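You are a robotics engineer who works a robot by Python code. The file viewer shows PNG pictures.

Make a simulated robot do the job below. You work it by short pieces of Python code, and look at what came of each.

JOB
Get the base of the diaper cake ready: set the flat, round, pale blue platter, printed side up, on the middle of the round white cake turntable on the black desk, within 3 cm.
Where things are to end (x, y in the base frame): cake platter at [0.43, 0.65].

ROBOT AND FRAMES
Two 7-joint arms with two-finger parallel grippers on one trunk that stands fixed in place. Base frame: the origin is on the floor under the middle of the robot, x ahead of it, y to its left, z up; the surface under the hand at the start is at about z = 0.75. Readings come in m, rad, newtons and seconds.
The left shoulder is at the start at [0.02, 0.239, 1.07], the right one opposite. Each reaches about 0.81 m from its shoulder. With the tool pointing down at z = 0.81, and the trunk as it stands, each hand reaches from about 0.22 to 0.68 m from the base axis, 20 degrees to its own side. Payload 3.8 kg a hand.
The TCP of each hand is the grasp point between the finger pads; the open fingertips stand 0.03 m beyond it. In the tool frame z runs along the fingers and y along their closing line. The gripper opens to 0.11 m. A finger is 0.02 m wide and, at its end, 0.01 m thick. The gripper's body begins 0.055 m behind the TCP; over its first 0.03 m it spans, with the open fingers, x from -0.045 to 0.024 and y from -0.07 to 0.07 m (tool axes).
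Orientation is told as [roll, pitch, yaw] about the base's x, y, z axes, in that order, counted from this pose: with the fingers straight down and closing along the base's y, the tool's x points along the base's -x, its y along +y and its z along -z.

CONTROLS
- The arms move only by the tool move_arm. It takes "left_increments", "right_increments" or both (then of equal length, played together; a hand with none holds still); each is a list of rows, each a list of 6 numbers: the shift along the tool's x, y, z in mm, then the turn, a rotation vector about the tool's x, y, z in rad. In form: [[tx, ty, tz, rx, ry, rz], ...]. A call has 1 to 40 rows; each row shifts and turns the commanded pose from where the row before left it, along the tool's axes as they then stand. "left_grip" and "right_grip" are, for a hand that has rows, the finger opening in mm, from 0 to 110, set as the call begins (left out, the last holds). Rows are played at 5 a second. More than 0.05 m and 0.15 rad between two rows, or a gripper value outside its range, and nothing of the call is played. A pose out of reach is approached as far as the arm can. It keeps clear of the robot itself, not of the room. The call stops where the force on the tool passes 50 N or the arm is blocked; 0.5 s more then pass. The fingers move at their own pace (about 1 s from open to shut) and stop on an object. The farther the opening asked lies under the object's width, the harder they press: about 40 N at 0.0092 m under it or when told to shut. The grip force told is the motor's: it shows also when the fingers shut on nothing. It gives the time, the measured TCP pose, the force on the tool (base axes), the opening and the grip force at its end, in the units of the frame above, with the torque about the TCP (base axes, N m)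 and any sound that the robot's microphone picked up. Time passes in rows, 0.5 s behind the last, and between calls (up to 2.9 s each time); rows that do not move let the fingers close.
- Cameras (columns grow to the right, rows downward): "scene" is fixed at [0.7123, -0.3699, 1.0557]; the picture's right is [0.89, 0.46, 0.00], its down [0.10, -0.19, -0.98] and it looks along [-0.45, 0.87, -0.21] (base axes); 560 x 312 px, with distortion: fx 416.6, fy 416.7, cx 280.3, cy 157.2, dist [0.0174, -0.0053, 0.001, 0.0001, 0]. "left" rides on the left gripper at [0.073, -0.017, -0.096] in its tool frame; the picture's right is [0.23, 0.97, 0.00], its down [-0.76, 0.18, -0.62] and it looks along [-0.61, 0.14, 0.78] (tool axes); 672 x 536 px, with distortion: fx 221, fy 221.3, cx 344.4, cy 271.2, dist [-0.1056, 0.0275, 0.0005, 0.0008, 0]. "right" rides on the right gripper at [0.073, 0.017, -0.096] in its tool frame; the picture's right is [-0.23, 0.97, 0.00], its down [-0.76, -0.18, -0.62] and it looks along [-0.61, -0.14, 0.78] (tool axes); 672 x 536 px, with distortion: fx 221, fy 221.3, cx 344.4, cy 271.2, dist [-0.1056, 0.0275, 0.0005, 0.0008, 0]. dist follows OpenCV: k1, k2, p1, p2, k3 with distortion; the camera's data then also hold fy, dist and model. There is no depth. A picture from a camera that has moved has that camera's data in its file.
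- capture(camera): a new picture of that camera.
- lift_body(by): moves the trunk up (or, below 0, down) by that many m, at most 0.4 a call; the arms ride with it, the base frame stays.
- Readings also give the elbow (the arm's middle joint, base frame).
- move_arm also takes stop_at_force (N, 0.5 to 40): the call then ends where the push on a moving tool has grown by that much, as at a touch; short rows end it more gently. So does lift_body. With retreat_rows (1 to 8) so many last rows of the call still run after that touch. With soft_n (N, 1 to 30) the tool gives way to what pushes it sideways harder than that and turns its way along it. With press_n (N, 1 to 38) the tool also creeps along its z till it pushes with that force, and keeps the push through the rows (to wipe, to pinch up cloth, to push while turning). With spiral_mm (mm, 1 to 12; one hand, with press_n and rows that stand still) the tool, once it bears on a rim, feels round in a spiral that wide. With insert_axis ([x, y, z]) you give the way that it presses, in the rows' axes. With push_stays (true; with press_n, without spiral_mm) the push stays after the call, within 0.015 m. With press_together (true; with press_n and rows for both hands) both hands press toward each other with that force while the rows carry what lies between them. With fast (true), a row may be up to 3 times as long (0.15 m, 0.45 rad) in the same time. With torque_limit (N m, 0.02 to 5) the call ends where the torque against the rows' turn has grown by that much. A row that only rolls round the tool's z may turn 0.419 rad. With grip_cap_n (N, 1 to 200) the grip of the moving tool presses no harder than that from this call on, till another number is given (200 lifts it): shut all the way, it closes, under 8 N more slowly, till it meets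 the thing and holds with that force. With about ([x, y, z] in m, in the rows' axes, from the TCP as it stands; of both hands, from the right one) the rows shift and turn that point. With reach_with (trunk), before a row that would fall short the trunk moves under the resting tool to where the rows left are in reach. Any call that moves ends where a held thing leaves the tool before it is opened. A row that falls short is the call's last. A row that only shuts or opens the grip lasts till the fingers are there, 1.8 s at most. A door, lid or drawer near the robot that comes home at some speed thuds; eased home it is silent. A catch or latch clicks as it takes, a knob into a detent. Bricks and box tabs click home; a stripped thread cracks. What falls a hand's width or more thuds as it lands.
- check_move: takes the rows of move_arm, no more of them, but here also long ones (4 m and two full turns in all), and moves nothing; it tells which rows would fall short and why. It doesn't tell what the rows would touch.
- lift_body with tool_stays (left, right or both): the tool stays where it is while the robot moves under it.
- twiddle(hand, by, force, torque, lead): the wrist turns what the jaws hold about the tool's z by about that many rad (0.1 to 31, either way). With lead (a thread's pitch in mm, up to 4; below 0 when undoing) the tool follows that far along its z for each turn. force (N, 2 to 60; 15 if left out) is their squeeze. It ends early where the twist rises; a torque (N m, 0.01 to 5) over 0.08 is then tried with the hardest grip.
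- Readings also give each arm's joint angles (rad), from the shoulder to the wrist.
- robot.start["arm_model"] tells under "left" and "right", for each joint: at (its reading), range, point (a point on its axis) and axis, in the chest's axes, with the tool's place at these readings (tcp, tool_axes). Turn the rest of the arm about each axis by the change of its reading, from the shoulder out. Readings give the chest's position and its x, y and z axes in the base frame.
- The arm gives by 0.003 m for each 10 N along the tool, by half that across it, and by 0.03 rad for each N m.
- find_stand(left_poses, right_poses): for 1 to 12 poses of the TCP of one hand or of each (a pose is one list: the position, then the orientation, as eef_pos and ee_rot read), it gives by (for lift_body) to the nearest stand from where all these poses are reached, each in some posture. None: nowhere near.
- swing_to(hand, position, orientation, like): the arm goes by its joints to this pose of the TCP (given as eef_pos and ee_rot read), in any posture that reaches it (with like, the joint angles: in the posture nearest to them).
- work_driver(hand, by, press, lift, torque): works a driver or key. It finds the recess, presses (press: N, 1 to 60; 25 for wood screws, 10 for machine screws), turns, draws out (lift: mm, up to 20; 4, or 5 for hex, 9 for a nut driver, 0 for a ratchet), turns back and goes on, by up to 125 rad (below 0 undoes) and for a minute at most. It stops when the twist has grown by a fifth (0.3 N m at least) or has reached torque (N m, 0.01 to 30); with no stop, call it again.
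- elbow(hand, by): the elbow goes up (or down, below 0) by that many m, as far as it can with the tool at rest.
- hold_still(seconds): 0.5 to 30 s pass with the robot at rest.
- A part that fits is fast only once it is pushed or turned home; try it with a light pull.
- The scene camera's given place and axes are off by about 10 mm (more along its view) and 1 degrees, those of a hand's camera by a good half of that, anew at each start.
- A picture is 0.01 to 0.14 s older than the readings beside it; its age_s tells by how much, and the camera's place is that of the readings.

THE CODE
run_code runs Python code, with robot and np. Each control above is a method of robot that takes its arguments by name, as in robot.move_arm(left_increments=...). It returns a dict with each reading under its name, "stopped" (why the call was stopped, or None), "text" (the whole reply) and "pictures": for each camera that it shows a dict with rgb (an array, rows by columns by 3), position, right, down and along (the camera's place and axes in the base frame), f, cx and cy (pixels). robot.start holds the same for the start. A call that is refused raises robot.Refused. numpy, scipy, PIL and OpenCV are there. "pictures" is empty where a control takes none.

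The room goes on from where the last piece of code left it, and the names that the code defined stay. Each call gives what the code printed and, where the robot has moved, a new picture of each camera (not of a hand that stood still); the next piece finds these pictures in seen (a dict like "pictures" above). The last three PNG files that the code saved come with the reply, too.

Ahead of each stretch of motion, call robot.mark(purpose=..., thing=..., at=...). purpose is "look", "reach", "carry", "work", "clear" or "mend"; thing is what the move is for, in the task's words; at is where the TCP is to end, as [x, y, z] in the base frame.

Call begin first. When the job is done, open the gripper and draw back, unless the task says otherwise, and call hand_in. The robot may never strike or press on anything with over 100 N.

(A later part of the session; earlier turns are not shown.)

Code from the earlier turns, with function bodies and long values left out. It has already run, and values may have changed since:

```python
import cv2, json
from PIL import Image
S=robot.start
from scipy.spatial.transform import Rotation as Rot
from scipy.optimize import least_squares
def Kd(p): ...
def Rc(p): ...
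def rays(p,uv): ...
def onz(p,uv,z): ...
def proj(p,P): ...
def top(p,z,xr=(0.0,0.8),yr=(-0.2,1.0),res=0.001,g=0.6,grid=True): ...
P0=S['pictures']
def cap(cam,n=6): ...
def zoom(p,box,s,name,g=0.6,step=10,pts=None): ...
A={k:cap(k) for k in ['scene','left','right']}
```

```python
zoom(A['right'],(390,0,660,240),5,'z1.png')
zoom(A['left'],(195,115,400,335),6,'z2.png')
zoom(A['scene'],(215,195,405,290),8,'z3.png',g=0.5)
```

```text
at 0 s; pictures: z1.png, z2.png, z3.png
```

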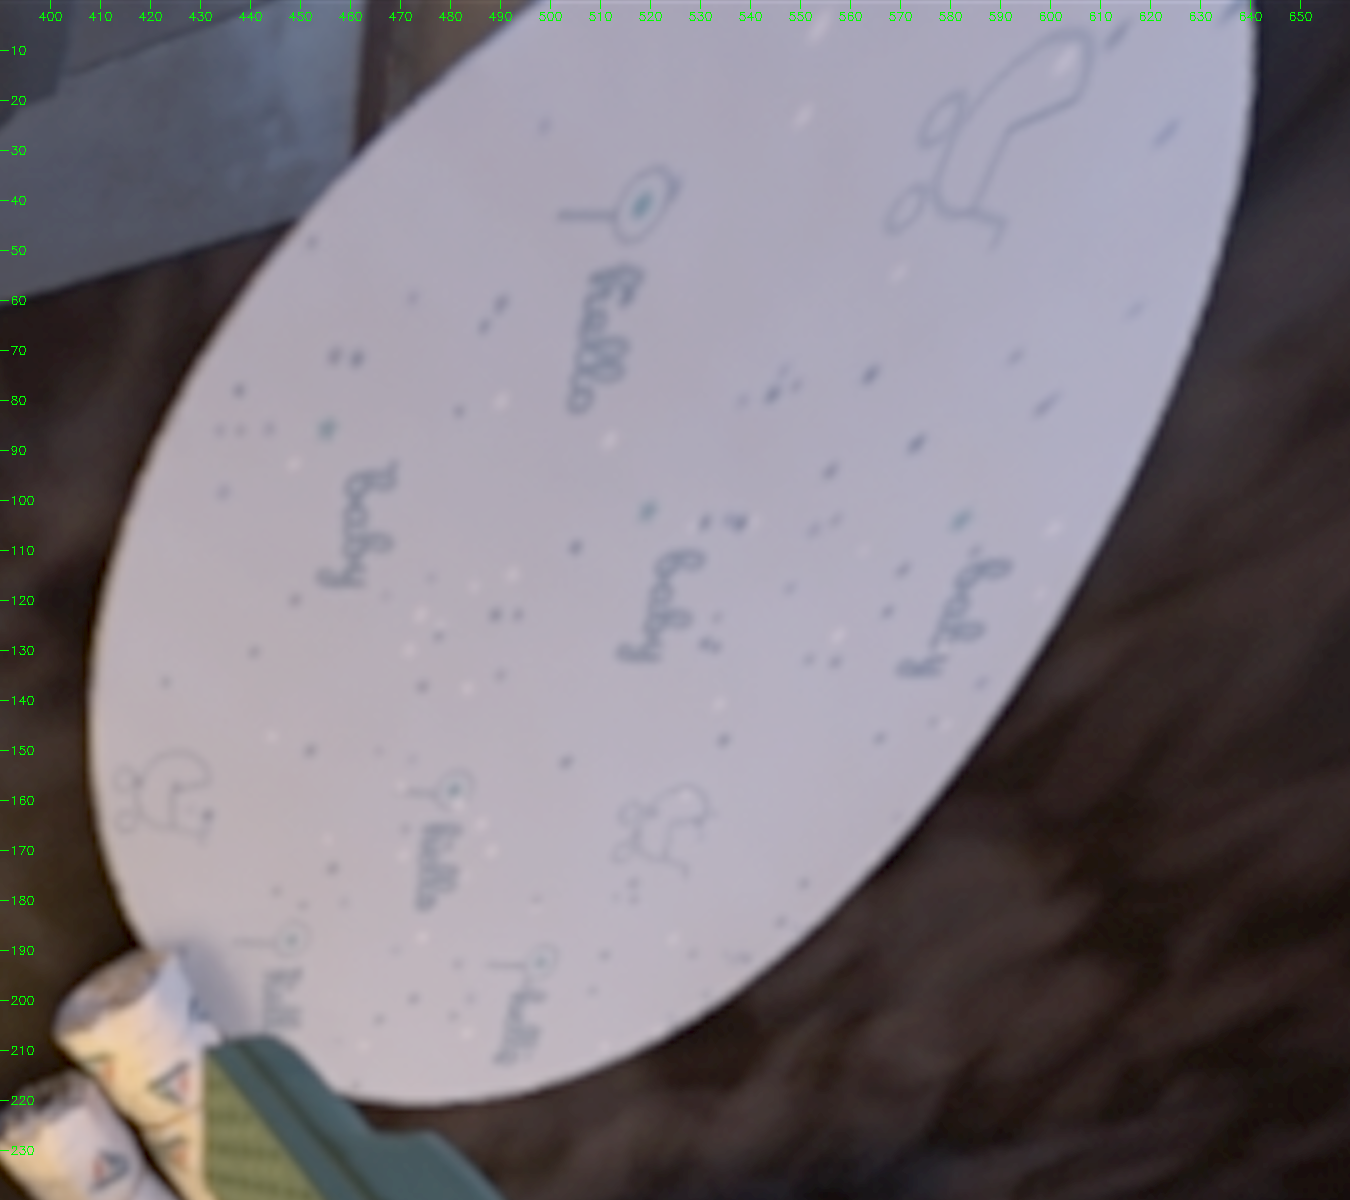

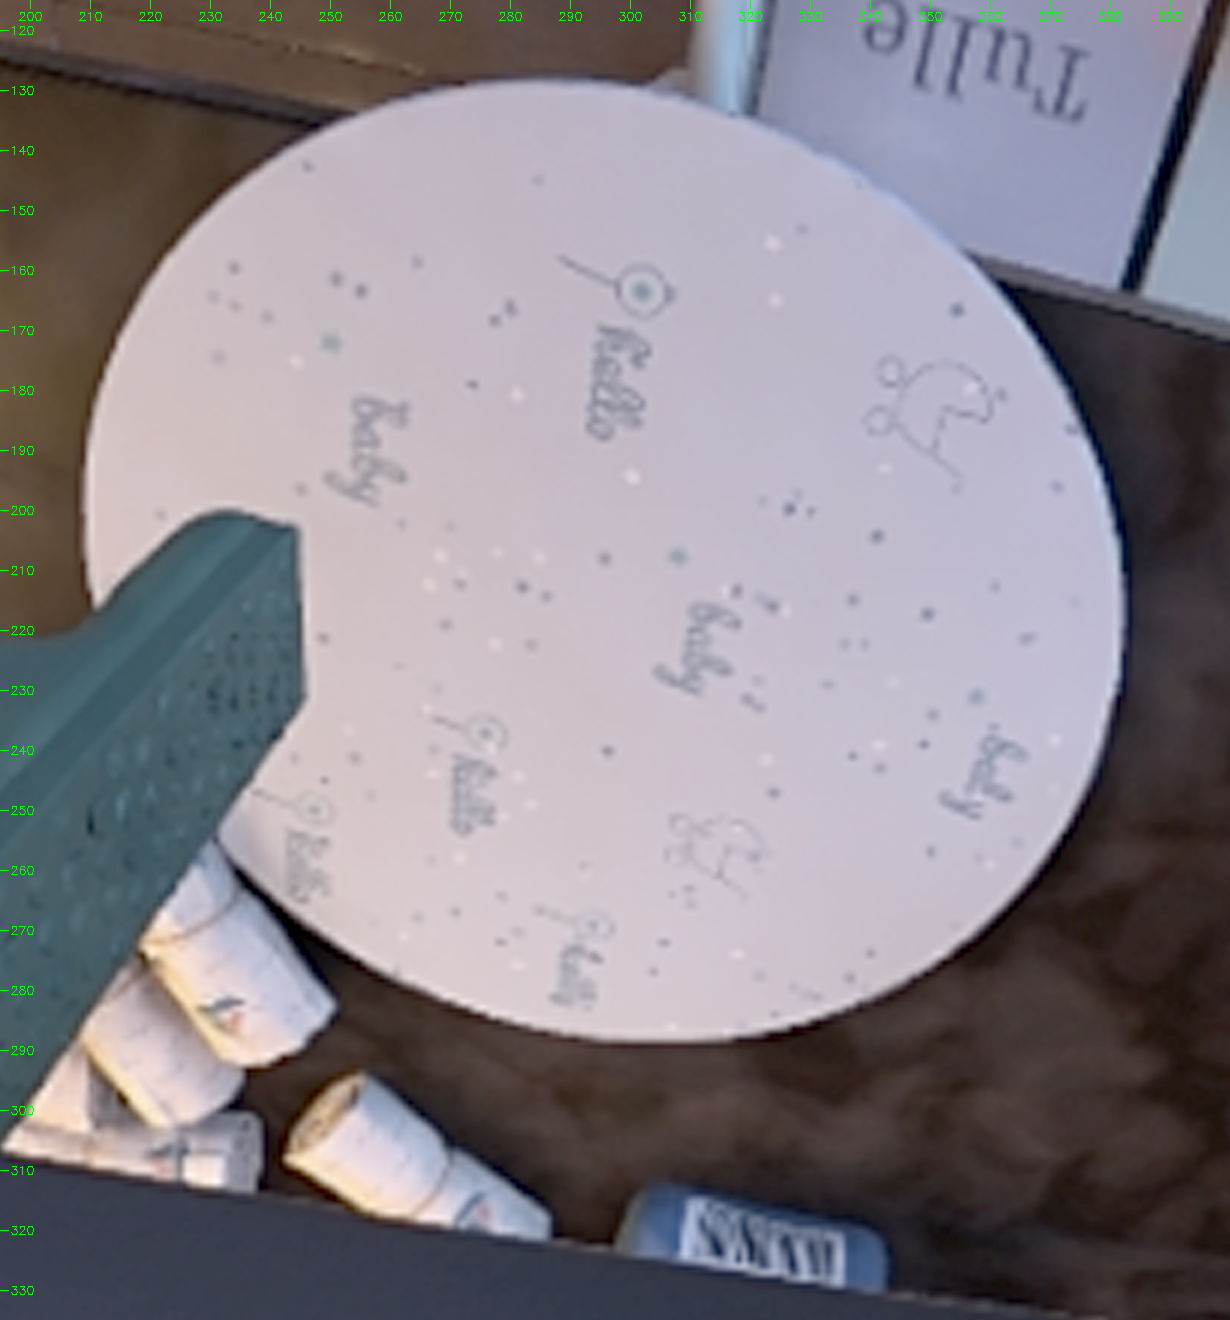

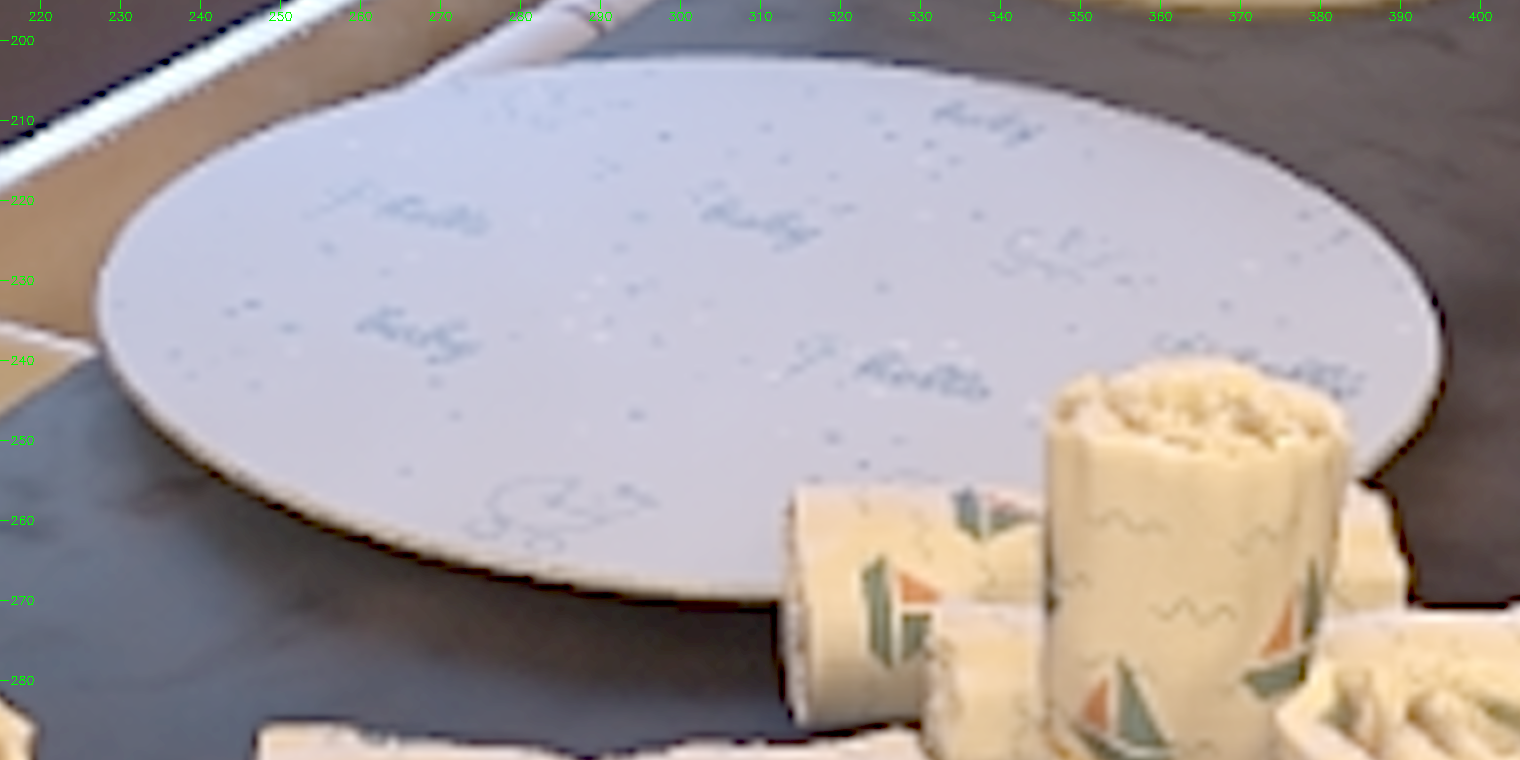

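```python
from scipy.ndimage import map_coordinates
zr=lambda u,v:(390+u/5,v/5); zl=lambda u,v:(195+u/6,115+v/6); zs=lambda u,v:(215+u/8,195+v/8)
M=[((642,205),(642,291),(357,191)),((327,429),(331,343),(290,328)),((335,356),(337,279),(232,312)),((357,359),(361,291),(252,304)),
((648,511),(678,556),None),((961,519),(976,696),None),((454,790),(485,733),(815,348)),((291,940),(314,810),None),((540,962),(593,925),None),
((566,762),(608,751),(882,287)),((724,740),(773,793),(978,215)),((870,374),(877,537),(664,136)),((310,750),(323,638),(637,414)),((575,547),(604,558),(638,216)),
((239,390),(234,267),(175,354)),((880,738),(931,852),(1088,154)),((166,682),(160,514),(405,470))]
plat=[{k:f(*m) for k,f,m in zip(['right','left','scene'],[zr,zl,zs],mm) if m} for mm in M]
free=[{'scene':(185.8,230),'left':(308.8,15.8)},{'scene':(192.5,230.8),'left':(307.8,33.3)},{'scene':(297.5,171),'left':(651,134.4)},{'scene':(302.3,171.5),'left':(638,146.4)},
{'scene':(199.5,232.3),'left':(327,42.5)},{'scene':(299.7,177.3),'left':(615.6,145)}]
def tri(obs,C):
    Aa=np.zeros((3,3));b=np.zeros(3)
    for k,uv in obs.items():
        r=rays(C[k],[uv])[0];Pm=np.eye(3)-np.outer(r,r);Aa+=Pm;b+=Pm@C[k]['position']
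    return np.linalg.solve(Aa,b)
for o in plat+free:
    X=tri(o,A);print(X.round(4),[ (k,(proj(A[k],X)[0]-uv).round(1)) for k,uv in o.items()])
def refine(p,uv,nrm,w=4):
    g=p['rgb'].astype(float).mean(2); out=[]
    ts=np.arange(-w,w+.01,0.1)
    for q,n in zip(uv,nrm):
        pts=q+ts[:,None]*n; v=map_coordinates(g,[pts[:,1],pts[:,0]],order=3)
        d=np.gradient(v); i=np.argmax(np.abs(d)); out.append([*pts[i],d[i]*10])
    return np.array(out)
zoom(A['left'],(0,50,280,160),5,'z1.png',g=0.5)
zoom(A['right'],(0,30,470,230),3,'z2.png',g=0.5,step=20)
zoom(A['scene'],(150,0,310,110),8,'z3.png',g=0.5)
```

```text
[0.3253 0.2773 0.7695] [('right', array([ 2.6, -3. ])), ('left', array([-0.1,  3. ])), ('scene', array([-1.6,  1.2]))]
[0.3541 0.2004 0.7698] [('right', array([ 0.9, -2. ])), ('left', array([0.4, 2.9])), ('scene', array([-1.6,  0.9]))]
[0.338  0.202  0.7697] [('right', array([ 1.1, -2.2])), ('left', array([0.4, 3.2])), ('scene', array([-1.7,  0.9]))]
[0.3397 0.208  0.7697] [('right', array([ 1.1, -2.3])), ('left', array([0.3, 3.1])), ('scene', array([-1.5,  0.9]))]
[0.3925 0.2957 0.7648] [('right', array([-0.5, -1.2])), ('left', array([0.2, 1.2]))]
[0.4159 0.3887 0.7636] [('right', array([-0.3, -0.5])), ('left', array([0.1, 0.5]))]
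[0.4599 0.2452 0.77  ] [('right', array([ 0.2, -1.4])), ('left', array([-0.2,  1.4])), ('scene', array([-0.1,  0.5]))]
[0.5011 0.192  0.7684] [('right', array([-0.6, -1.1])), ('left', array([0.3, 1.1]))]
[0.5279 0.2847 0.7673] [('right', array([-0.5, -0.8])), ('left', array([0.1, 0.8]))]
[0.4589 0.2829 0.7692] [('right', array([ 0.6, -1. ])), ('left', array([-0.1,  1.5])), ('scene', array([-0.8,  0.9]))]
[0.4623 0.335  0.7689] [('right', array([ 0.7, -0.7])), ('left', array([-0.1,  1.3])), ('scene', array([-0.8,  0.9]))]
[0.3742 0.3479 0.7688] [('right', array([ 2.8, -2. ])), ('left', array([-0.5,  1.7])), ('scene', array([-0.9,  1.2]))]
[0.4392 0.1972 0.7696] [('right', array([ 0.1, -1.1])), ('left', array([0.4, 2.1])), ('scene', array([-1.2,  0.7]))]
[0.3975 0.276  0.7741] [('right', array([ 3.3, -1.2])), ('left', array([-0.3,  3.4])), ('scene', array([-3. ,  2.5]))]
[0.3402 0.1762 0.7703] [('right', array([ 1.1, -2.3])), ('left', array([0.5, 3.4])), ('scene', array([-1.8,  1. ]))]
[0.4722 0.388  0.7685] [('right', array([ 1.3, -0.6])), ('left', array([-0.3,  0.8])), ('scene', array([-0.4,  0.9]))]
[0.4103 0.1521 0.77  ] [('right', array([ 0.1, -1.4])), ('left', array([0.6, 2.6])), ('scene', array([-1.6,  0.7]))]
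[0.1563 0.2589 0.7251] [('scene', array([-2.2, -0.4])), ('left', array([1.7, 5.1]))]
[0.1723 0.2601 0.7259] [('scene', array([-2.4, -0.4])), ('left', array([1.8, 5. ]))]
[0.1539 0.812  0.7257] [('scene', array([-0.5,  0.2])), ('left', array([-0.1,  1.3]))]
[0.1695 0.814  0.7251] [('scene', array([-0.7,  0.3])), ('left', array([0. , 1.6]))]
[0.1724 0.2839 0.7135] [('scene', array([-1.8, -0.2])), ('left', array([1.1, 3.4]))]
[0.1719 0.7913 0.712 ] [('scene', array([-0.4,  0.2])), ('left', array([0. , 0.9]))]
at 0 s; pictures: z1.png, z2.png, z3.png
```

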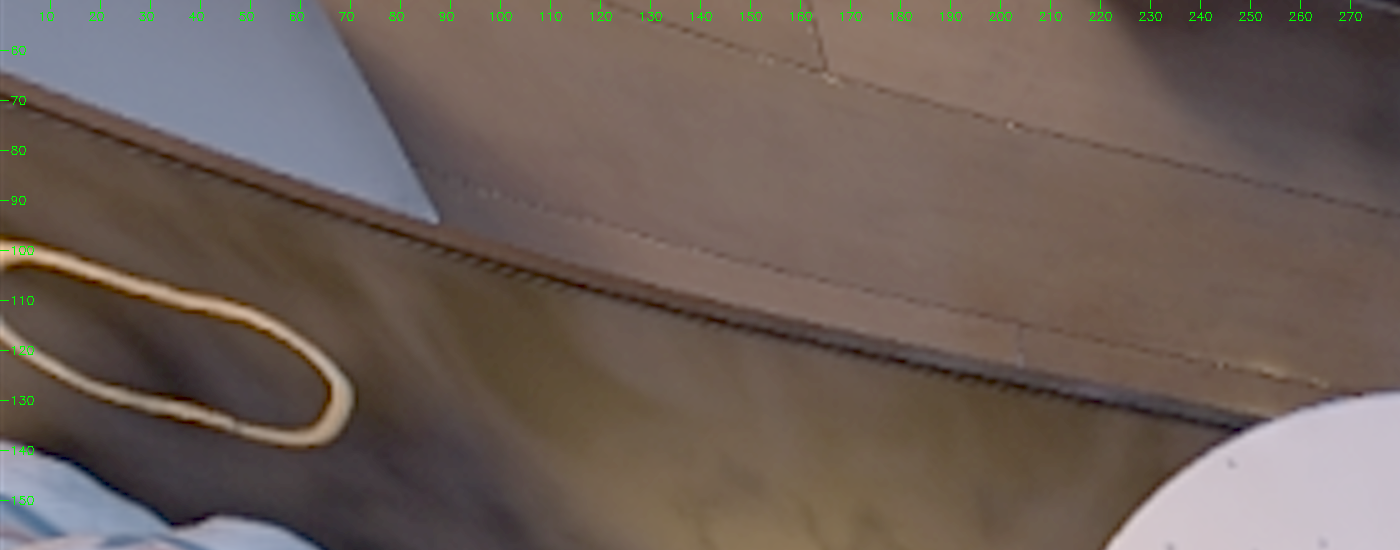

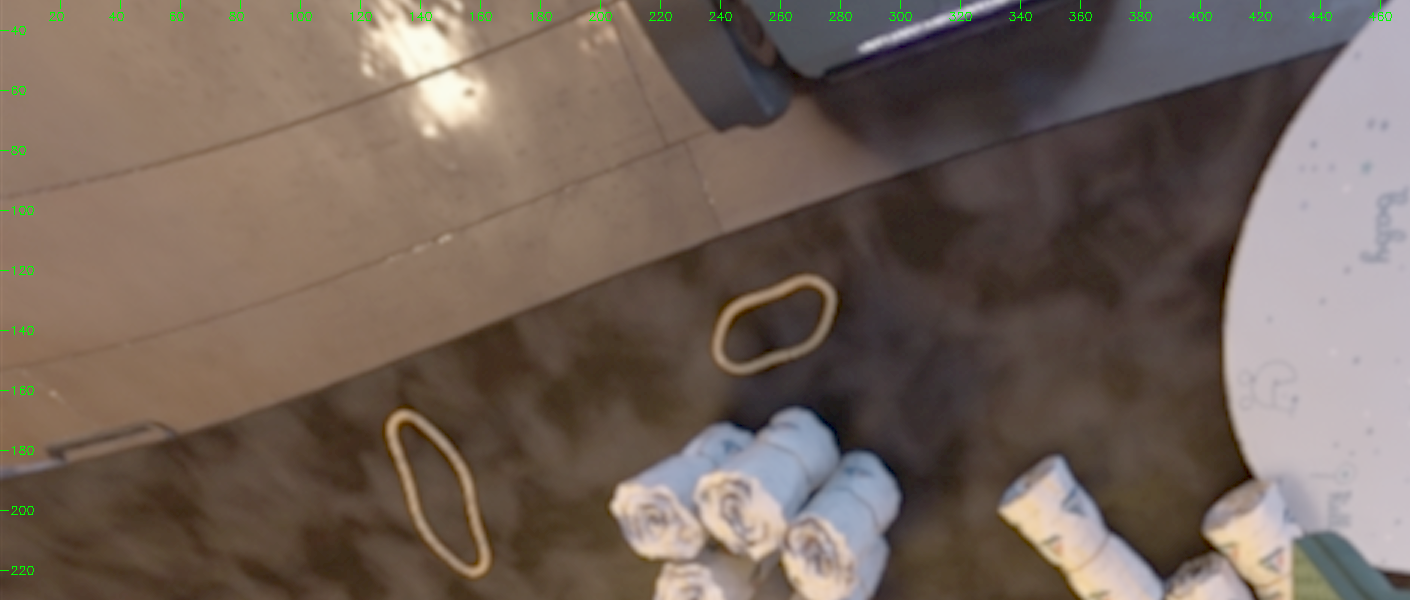

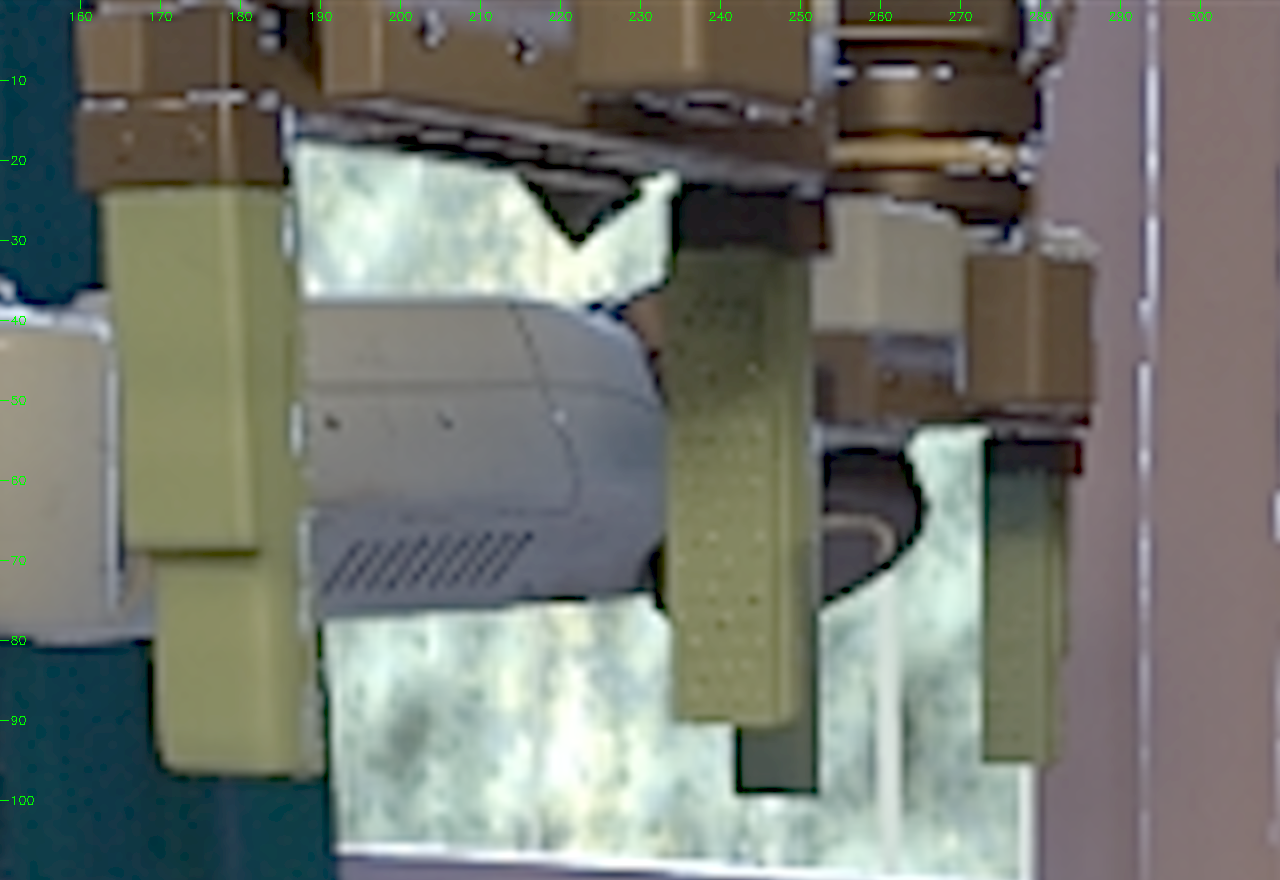

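```python
def circ(c,R,th): return np.c_[c[0]+R*np.cos(th),c[1]+R*np.sin(th),np.full(len(th),c[2])]
def edge_along(p,P,w=5):
    uv=proj(p,P); t=np.gradient(uv,axis=0); t/=np.linalg.norm(t,axis=1)[:,None]; n=np.c_[t[:,1],-t[:,0]]
    H,W=p['rgb'].shape[:2]; ok=(uv[:,0]>w)&(uv[:,0]<W-w)&(uv[:,1]>w)&(uv[:,1]<H-w)
    return refine(p,uv[ok],n[ok],w)
d2r=np.deg2rad
c0=(0.425,0.279,0.769)
E={}
E['pl']={'left':np.vstack([edge_along(A['left'],circ((0.427,0.279,0.769),0.15,d2r(np.arange(a,b,5))),4) for a,b in [(-30,140),(215,262)]]),
'right':np.vstack([edge_along(A['right'],circ((0.433,0.277,0.769),0.15,d2r(np.arange(a,b,5))),4) for a,b in [(-15,130),(200,300)]]),
'scene':np.vstack([edge_along(A['scene'],circ((0.43,0.282,0.769),0.15,d2r(np.arange(a,b,5))),3) for a,b in [(10,135),(175,210)]])}
def liney(x,z,a,b,n=15): return np.c_[np.full(n,x),np.linspace(a,b,n),np.full(n,z)]
E['desk']={'right':edge_along(A['right'],liney(0.309,0.75,-0.3,0.18),4),
'scene':np.vstack([edge_along(A['scene'],liney(0.297,0.75,0.12,0.2,8),2),edge_along(A['scene'],liney(0.296,0.75,0.47,0.65,8),2)]),
'left':np.array([[100/5,50+122/5,0],[300/5,50+198/5,0],[500/5,50+265/5,0],[700/5,50+318/5,0],[900/5,50+362/5,0],[1100/5,50+402/5,0],[1230/5,50+426/5,0],[195+1100/6,992/6,0],[195+1300/6,1050/6,0],[400+300/5,60+655/5,0]])}
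E['ring']={'left':edge_along(A['left'],circ((0.43,0.652,0.805),0.14,d2r(np.arange(55,150,5))),6)}
for k in A: zoom(A[k],(0,0,A[k]['rgb'].shape[1],330 if k!='scene' else 312),2.4,'e_'+k+'.png',step=50,pts=np.vstack([E[n][k][:,:2] for n in E if k in E[n]]))
for k,h in [('left','left'),('right','right'),('scene','left'),('scene','right')]:
    t=np.array(S[h+'_eef_pos']); print(k,h,proj(A[k],[t+[sx*0.01,sy*0.055,-0.03] for sy in(-1,1) for sx in (-1,1)]).round(1).tolist())
```

```text
left left [[260.6, 210.4], [260.4, 238.3], [427.6, 245.4], [415.4, 268.2]]
right right [[263.0, 246.2], [275.0, 268.9], [430.0, 211.7], [430.0, 239.5]]
scene left [[245.7, 101.4], [255.0, 101.8], [274.2, 97.6], [282.8, 97.9]]
scene right [[177.6, 95.8], [192.6, 96.5], [235.7, 90.7], [249.0, 91.1]]
at 0 s; pictures: e_scene.png, e_left.png, e_right.png
```

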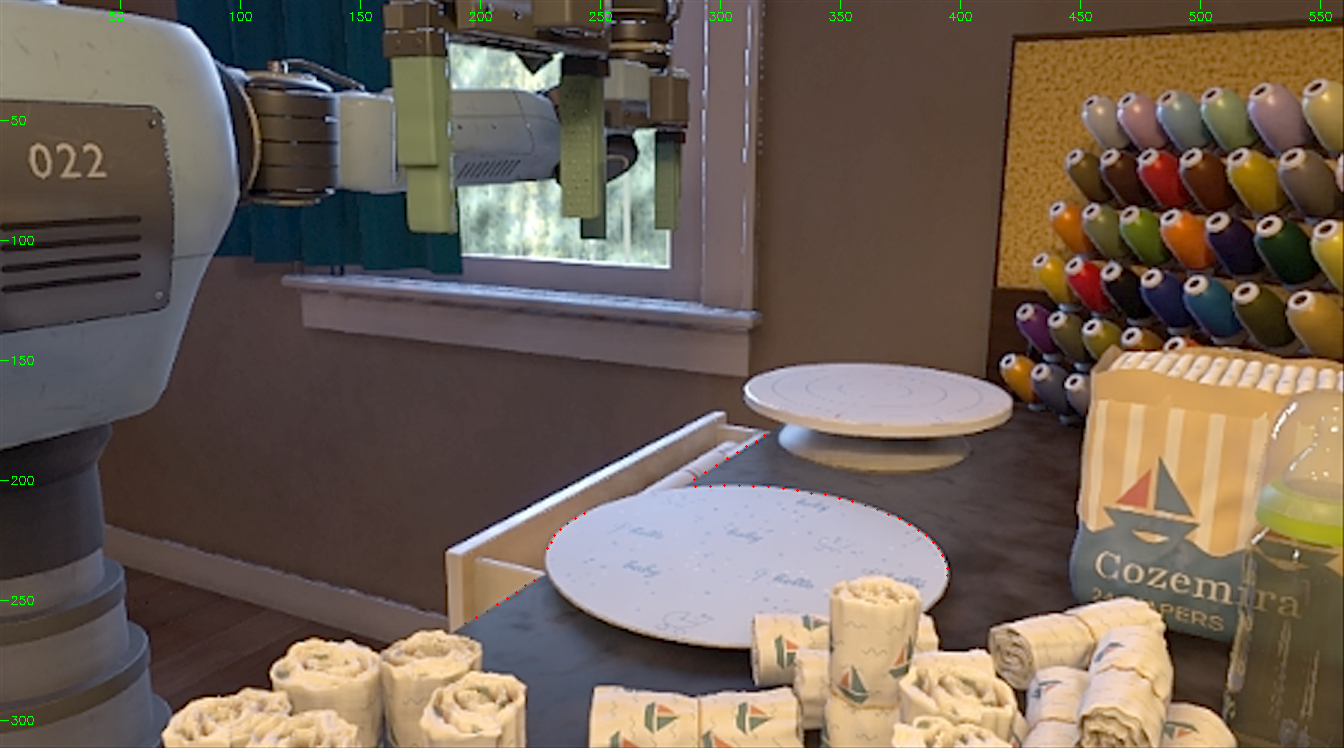

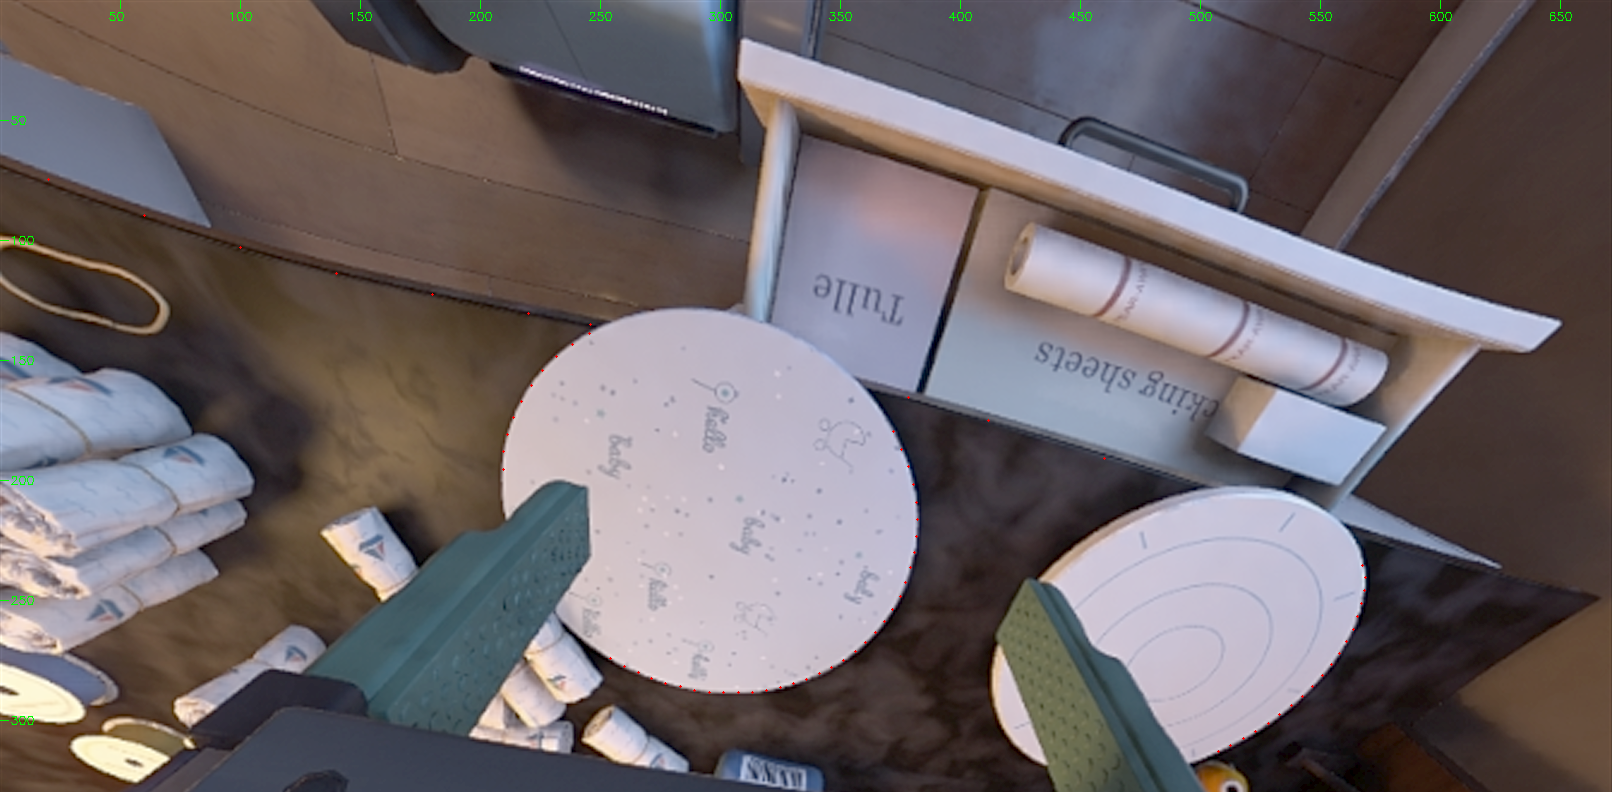

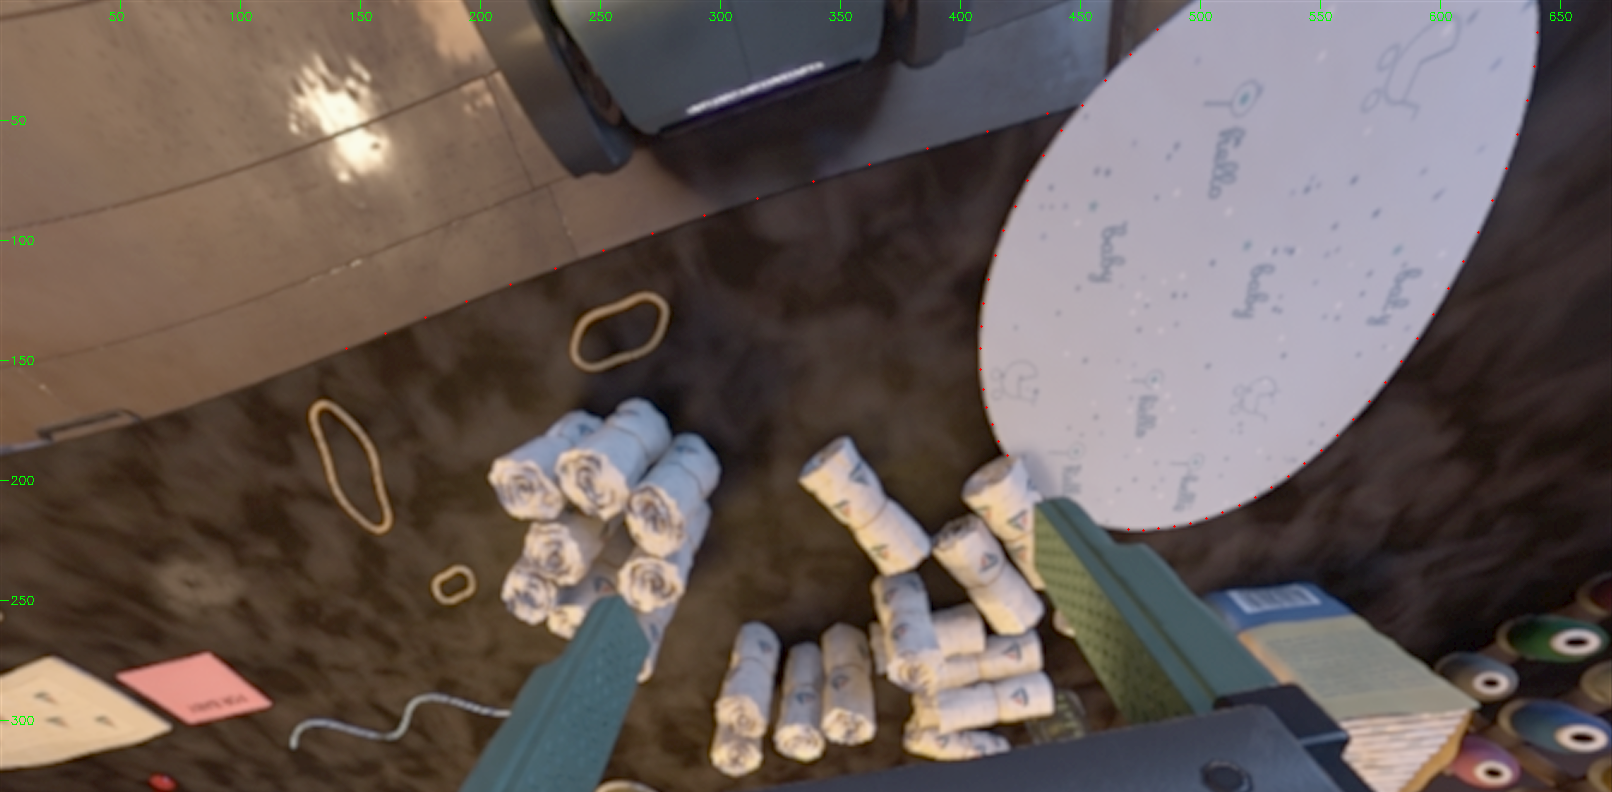

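```python
def adj(p,d):
    q=dict(p); R=Rot.from_rotvec(d[3:]); q['position']=np.array(p['position'])+d[:3]
    for a in ['right','down','along']: q[a]=R.apply(np.array(p[a]))
    return q
tl=np.array(S['left_eef_pos']); tr=np.array(S['right_eef_pos'])
FT=[('left',tl,-1,-1,(244.5,202.8)),('left',tl,1,-1,(245.8,231.2)),('left',tl,-1,1,(428.6,240.8)),('left',tl,1,1,(415,265)),
('right',tr,-1,-1,(258,248)),('right',tr,1,-1,(270.5,271)),('right',tr,-1,1,(431,209)),('right',tr,1,1,(431.5,238)),
('scene',tr,-1,1,(234.5,90.3)),('scene',tr,1,1,(247.7,90.7)),('scene',tr,1,-1,(190.3,96.8)),('scene',tl,-1,1,(272.9,95.1)),('scene',tl,1,1,(281,95.3)),('scene',tl,1,-1,(252.3,99.3))]
platm=[o for i,o in enumerate(plat) if i!=13]
z3=lambda u,v:(400+u/5,60+v/5); z1=lambda u,v:(170+u/6,140+v/6)
rings={'left':[[z3(*q) for q in [(485,1003),(549,1050),(500,1128),(410,1161),(372,1057)]],[z3(*q) for q in [(525,914),(650,1005),(590,1125),(480,1198),(350,975)]],[z3(*q) for q in [(565,819),(753,960),(690,1100),(560,1215),(350,885),(700,857)]]],
'scene':[[z1(*q) for q in [(1077,130),(1257,138)]],[z1(*q) for q in [(996,130),(1347,144),(1200,175)]],[z1(*q) for q in [(911,130),(1436,152)]]]}
def res(x):
    C={k:adj(A[k],x[6*i:6*i+6]) for i,k in enumerate(['left','right','scene'])}
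    px,py,pz,pr,dx,dz,dsl,fl,tx,ty,tz,tR,r1,r2,r3=x[18:33]
    r=[x[0:3]/0.005,x[3:6]/0.009,x[6:9]/0.005,x[9:12]/0.009,x[12:15]/0.01,x[15:18]/0.015,[(fl-0.03)/0.003,(tx-0.43)/0.004,(ty-0.65)/0.004]]
    for o in platm:
        X=tri(o,C); X[2]=pz
        for k,uv in o.items(): r.append((proj(C[k],X)[0]-uv)/0.4)
    for o in free:
        X=tri(o,C)
        for k,uv in o.items(): r.append((proj(C[k],X)[0]-uv)/0.8)
    r.append([(tri(free[0],C)[2]-tri(free[2],C)[2])/0.001])
    for k,t,sx,sy,uv in FT: r.append((proj(C[k],t+[sx*0.01,sy*0.055,-fl])[0]-uv)/1.0)
    for k,e in E['pl'].items():
        Q=onz(C[k],e[:,:2],pz); r.append((np.hypot(Q[:,0]-px,Q[:,1]-py)-pr)/(0.002 if k=='scene' else 0.001))
    for k,e in E['desk'].items():
        Q=onz(C[k],e[:,:2],dz); r.append((Q[:,0]-dx-dsl*(Q[:,1]-0.25))/0.001)
    Q=onz(C['left'],E['ring']['left'][:,:2],tz); r.append((np.hypot(Q[:,0]-tx,Q[:,1]-ty)-tR)/0.001)
    for k in rings:
        for pts,rr in zip(rings[k],[r1,r2,r3]):
            Q=onz(C[k],pts,tz); r.append((np.hypot(Q[:,0]-tx,Q[:,1]-ty)-rr)/0.0015)
    r.append((proj(C['scene'],[tx,ty,tz])[0]-z1(1167,132))/0.5)
    return np.concatenate([np.ravel(a) for a in r])
x0=np.r_[np.zeros(18),0.43,0.279,0.769,0.15,0.305,0.75,0,0.03,0.43,0.65,0.805,0.14,0.04,0.075,0.11]
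sol=least_squares(res,x0,loss='soft_l1',x_scale=0.01)
sd=np.sqrt(np.diag(np.linalg.inv(sol.jac.T@sol.jac)))
print(sol.x[:18].reshape(3,6).round(4), np.sqrt(np.mean(sol.fun**2)))
for n,v,s in zip('px,py,pz,pr,dx,dz,dsl,fl,tx,ty,tz,tR,r1,r2,r3'.split(','),sol.x[18:],sd[18:]): print(n,round(v,4),round(s,4))
C={k:adj(A[k],sol.x[6*i:6*i+6]) for i,k in enumerate(['left','right','scene'])}
for o in free: print(tri(o,C).round(4))
for k,t,sx,sy,uv in FT: print(k,(proj(C[k],t+[sx*0.01,sy*0.055,-sol.x[25]])[0]-uv).round(1))
print([round(tri(o,C)[2],4) for o in platm])
```

```text
[[ 0.0062  0.0056 -0.0064  0.0017 -0.0097  0.0014]
 [ 0.0036  0.0005 -0.0023  0.009   0.0039 -0.0107]
 [ 0.0117 -0.0122  0.0077 -0.007  -0.0101  0.0002]] 0.5137846328622092
px 0.4379 0.001
py 0.2843 0.0007
pz 0.7623 0.0032
pr 0.1516 0.0004
dx 0.3118 0.0008
dz 0.7491 0.0032
dsl 0.0014 0.0029
fl 0.0281 0.003
tx 0.4308 0.0014
ty 0.6498 0.002
tz 0.8121 0.0032
tR 0.1384 0.0011
r1 0.0385 0.0007
r2 0.0746 0.0008
r3 0.1101 0.0009
[0.1617 0.2616 0.7136]
[0.1781 0.263  0.7146]
[0.1602 0.8217 0.7142]
[0.176  0.8237 0.7137]
[0.1783 0.2872 0.702 ]
[0.1786 0.8008 0.7004]
left [ 1.7 -0.8]
left [1.3 1.4]
left [-0.7 -0.3]
left [-0.3  0.2]
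right [-0.1 -0.3]
right [0.4 0. ]
right [-0.5  0.3]
right [-0.6  0.3]
scene [-1.1 -0.8]
scene [-1.4 -0.7]
scene [ 1.  -1.1]
scene [-0.9 -0. ]
scene [-0.6  0.2]
scene [0.6 0.1]
[np.float64(0.7626), np.float64(0.7625), np.float64(0.7624), np.float64(0.7624), np.float64(0.7624), np.float64(0.7625), np.float64(0.7631), np.float64(0.7625), np.float64(0.7623), np.float64(0.7624), np.float64(0.7624), np.float64(0.7625), np.float64(0.7624), np.float64(0.7627), np.float64(0.7622), np.float64(0.7624)]
at 0 s; pictures: none, as the robot has not moved
```

```python
R0=np.diag([-1.,1,-1])
def Rof(rpy): return Rot.from_euler('xyz',rpy).as_matrix()@R0
def rpy_of(R): return Rot.from_matrix(R@R0.T).as_euler('xyz')
def side(yaw,s,pitch=0):
    a=d2r(yaw);b=d2r(pitch); z=np.array([np.cos(a)*np.cos(b),np.sin(a)*np.cos(b),-np.sin(b)]); x=s*np.array([-np.sin(a),np.cos(a),0]); return np.c_[x,np.cross(z,x),z]
def rows_from(poses):
    out=[]
    for (p0,Ra),(p1,Rb) in zip(poses[:-1],poses[1:]):
        out.append([*(Ra.T@(p1-p0)*1000),*Rot.from_matrix(Ra.T@Rb).as_rotvec()])
    return [[float(v) for v in r] for r in out]
def seg(p0,Ra,p1,Rb,n):
    rv=Rot.from_matrix(Ra.T@Rb).as_rotvec()
    return [(p0+(p1-p0)*t,Ra@Rot.from_rotvec(rv*t).as_matrix()) for t in np.linspace(0,1,n+1)]
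AM=S['arm_model']['left']; q0=np.array(AM['at']); lim=np.array(AM['range'])
def fk(q,chest=np.array([0,-0.0008,1.0706])):
    R=np.eye(3);t=np.zeros(3);pts=[]
    for i in range(7):
        p=np.array(AM['point'][i]);a=np.array(AM['axis'][i]);a=a/np.linalg.norm(a)
        pts.append(R@p+t+chest)
        Ri=Rot.from_rotvec(a*(q[i]-q0[i])).as_matrix(); t=R@(p-Ri@p)+t; R=R@Ri
    return R@np.array(AM['tcp'])+t+chest,R@np.array(AM['tool_axes']).T,np.array(pts)
pS=np.array(S['left_eef_pos']);RS=Rof(S['left_ee_rot'])
for s in (1,-1):
  for yaw in (10,25):
    Rg=side(yaw,s); tip=np.array([0.305,0.255,0.760]); pg=tip-0.03*Rg[:,2]; pp=pg-0.04*Rg[:,2]
    poses=seg(pS,RS,pp,Rg,18)+[(pg,Rg),(pg+[0,0,0.09],Rg),(pg+[0,0.12,0.09],Rg),(pg+[0,0.24,0.09],Rg),(pg+[-0.015,0.365,0.09],Rg),(pg+[-0.015,0.365,0.063],Rg)]
    r=robot.check_move(left_increments=rows_from(poses)); print(s,yaw,r['text'])
    r=robot.find_stand(left_poses=[[*map(float,p),*map(float,rpy_of(R))] for p,R in poses[-7:]]); print('   ',r['text'])
print(r.keys())
```

```text
1 10 left hand would fall short: row 4, 5, 6, 7, 8, 9, 10, 11, 12, 13, 14, 15, 16, 17, 18, 19, 20, 21, 22, 23, 24 (row 4: joint 4 at its end (1 is at the shoulder); short by 0.009 m and 0.052 rad; another posture of the arm reaches the last pose; with reach_with the robot looks for a place from which the rows are in reach)
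    by: 0.1
1 25 left hand would fall short: row 4, 5, 6, 7, 8, 9, 10, 11, 12, 13, 14, 15, 16, 17, 18, 19, 20, 21, 22, 23, 24 (row 4: joint 4, 6 at its end (1 is at the shoulder); short by 0.004 m and 0.035 rad; another posture of the arm reaches the last pose; with reach_with the robot looks for a place from which the rows are in reach)
    by: 0.1
-1 10 left hand would fall short: row 5, 6, 7, 8, 9, 10, 11, 12, 13, 14, 15, 16, 17, 18, 19, 20, 21, 22, 23 (row 5: joint 4 at its end (1 is at the shoulder); short by 0.015 m and 0.105 rad; another posture of the arm reaches the last pose; with reach_with the robot looks for a place from which the rows are in reach)
    by: 0.1
-1 25 left hand would fall short: row 4, 5, 6, 7, 8, 9, 10, 11, 12, 13, 14, 15, 16, 17, 18, 19, 20, 21, 22, 23, 24 (row 4: joint 4 at its end (1 is at the shoulder); short by 0.006 m and 0.035 rad; another posture of the arm reaches the last pose; with reach_with the robot looks for a place from which the rows are in reach)
    by: 0.1
dict_keys(['stopped', 'text', 'by', 'pictures'])
at 0 s; pictures: scene
```

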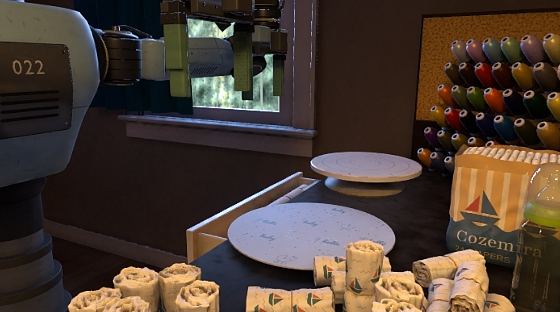

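```python
def chest(h): return np.array([0,-0.0008,1.0706+h])
def ik(p,R,qi,h,w=1e-3,qref=None):
    qref=qi if qref is None else qref
    def f(q):
        a,b,_=fk(q,chest(h)); return np.r_[(a-p),0.3*Rot.from_matrix(b@R.T).as_rotvec(),w*(q-qref)]
    s=least_squares(f,np.clip(qi,lim[:,0]+1e-3,lim[:,1]-1e-3),bounds=(lim[:,0],lim[:,1])); return s.x,np.linalg.norm(s.fun[:6])
np.set_printoptions(precision=3,suppress=True,linewidth=200)
rng=np.random.default_rng(0)
for h in (0.12,0.2):
  for s in (1,-1):
    Rg=side(20,s); pg=np.array([0.305,0.255,0.760])-0.03*Rg[:,2]
    out=[]
    for i in range(30):
        q,e=ik(pg,Rg,rng.uniform(lim[:,0],lim[:,1]),h)
        if e<1e-3 and q[5]<0: out.append(np.r_[q,fk(q,chest(h))[2][3]])
    print(h,s); out=np.array(out); print(out[np.argsort(out[:,7])] if len(out) else None)
```

```text
0.12 1
[[-0.661 -0.101 -0.087  1.758 -2.503 -0.618  0.885 -0.154  0.203  0.92 ]
 [-0.663 -0.13  -0.061  1.758 -2.563 -0.601  0.929 -0.153  0.194  0.921]
 [-0.664 -0.133 -0.058  1.758 -2.57  -0.599  0.935 -0.153  0.193  0.921]
 [-0.664 -0.258  0.055  1.757 -2.862 -0.543  1.161 -0.149  0.157  0.927]
 [-0.597  0.186 -0.358  1.758 -2.036 -0.863  0.583 -0.136  0.287  0.911]
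 [-0.309  0.561 -0.893  1.758 -1.59  -1.344  0.452 -0.049  0.39   0.913]
 [ 2.855  2.566  2.215  1.757 -1.57  -1.37   0.452 -0.043  0.394  0.914]
 [ 2.967  2.508  2.053  1.757 -1.482 -1.487  0.457 -0.014  0.408  0.917]
 [ 0.038  0.693 -1.38   1.758 -1.337 -1.674  0.487  0.036  0.422  0.924]
 [ 0.465  0.66  -1.957  1.758 -1.022 -2.007  0.629  0.132  0.414  0.943]]
0.12 -1
[[ 2.859  2.563  2.209  1.757 -1.567 -1.374 -2.69  -0.042  0.394  0.914]
 [ 2.967  2.508  2.053  1.757 -1.482 -1.487 -2.685 -0.014  0.408  0.917]
 [ 0.288  0.697 -1.716  1.758 -1.166 -1.871 -2.588  0.091  0.423  0.934]
 [ 0.429  0.67  -1.907  1.758 -1.055 -1.979 -2.531  0.124  0.416  0.941]
 [ 0.465  0.66  -1.957  1.758 -1.022 -2.007 -2.513  0.132  0.414  0.943]]
0.2 1
[[-0.427  0.186 -0.451  1.358 -2.104 -1.035  0.814 -0.088  0.285  0.969]
 [-0.399  0.237 -0.535  1.358 -2.014 -1.091  0.78  -0.08   0.299  0.969]
 [-0.386  0.258 -0.57   1.358 -1.978 -1.115  0.768 -0.076  0.305  0.969]
 [-0.275  0.384 -0.822  1.358 -1.751 -1.284  0.713 -0.044  0.339  0.97 ]
 [-0.237  0.414 -0.897  1.358 -1.692 -1.332  0.705 -0.034  0.347  0.97 ]
 [-0.127  0.478 -1.101  1.358 -1.542 -1.46   0.699 -0.005  0.363  0.973]
 [-0.065  0.502 -1.21   1.358 -1.466 -1.525  0.704  0.011  0.369  0.975]
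 [-0.032  0.512 -1.265  1.358 -1.429 -1.556  0.707  0.019  0.371  0.976]
 [ 0.044  0.529 -1.393  1.358 -1.343 -1.629  0.721  0.038  0.375  0.978]
 [ 0.11   0.536 -1.502  1.358 -1.269 -1.688  0.737  0.054  0.377  0.98 ]
 [ 0.117  0.536 -1.514  1.358 -1.262 -1.695  0.739  0.056  0.377  0.98 ]
 [ 0.142  0.537 -1.554  1.358 -1.234 -1.716  0.747  0.062  0.377  0.981]
 [ 0.285  0.524 -1.792  1.358 -1.066 -1.839  0.802  0.096  0.374  0.987]
 [ 0.49   0.448 -2.148  1.358 -0.77  -2.007  0.939  0.148  0.355  0.997]]
0.2 -1
[[-0.471  0.072 -0.284  1.358 -2.31  -0.929 -2.234 -0.101  0.253  0.971]
 [-0.44   0.158 -0.409  1.358 -2.154 -1.007 -2.307 -0.092  0.277  0.969]
 [ 0.132  0.537 -1.538  1.358 -1.245 -1.708 -2.398  0.059  0.377  0.981]
 [ 0.49   0.448 -2.148  1.358 -0.77  -2.007 -2.202  0.148  0.355  0.997]
 [ 0.49   0.448 -2.148  1.358 -0.77  -2.007 -2.202  0.148  0.355  0.997]
 [ 0.49   0.448 -2.148  1.358 -0.77  -2.007 -2.202  0.148  0.355  0.997]]
at 0 s; pictures: none, as the robot has not moved
```

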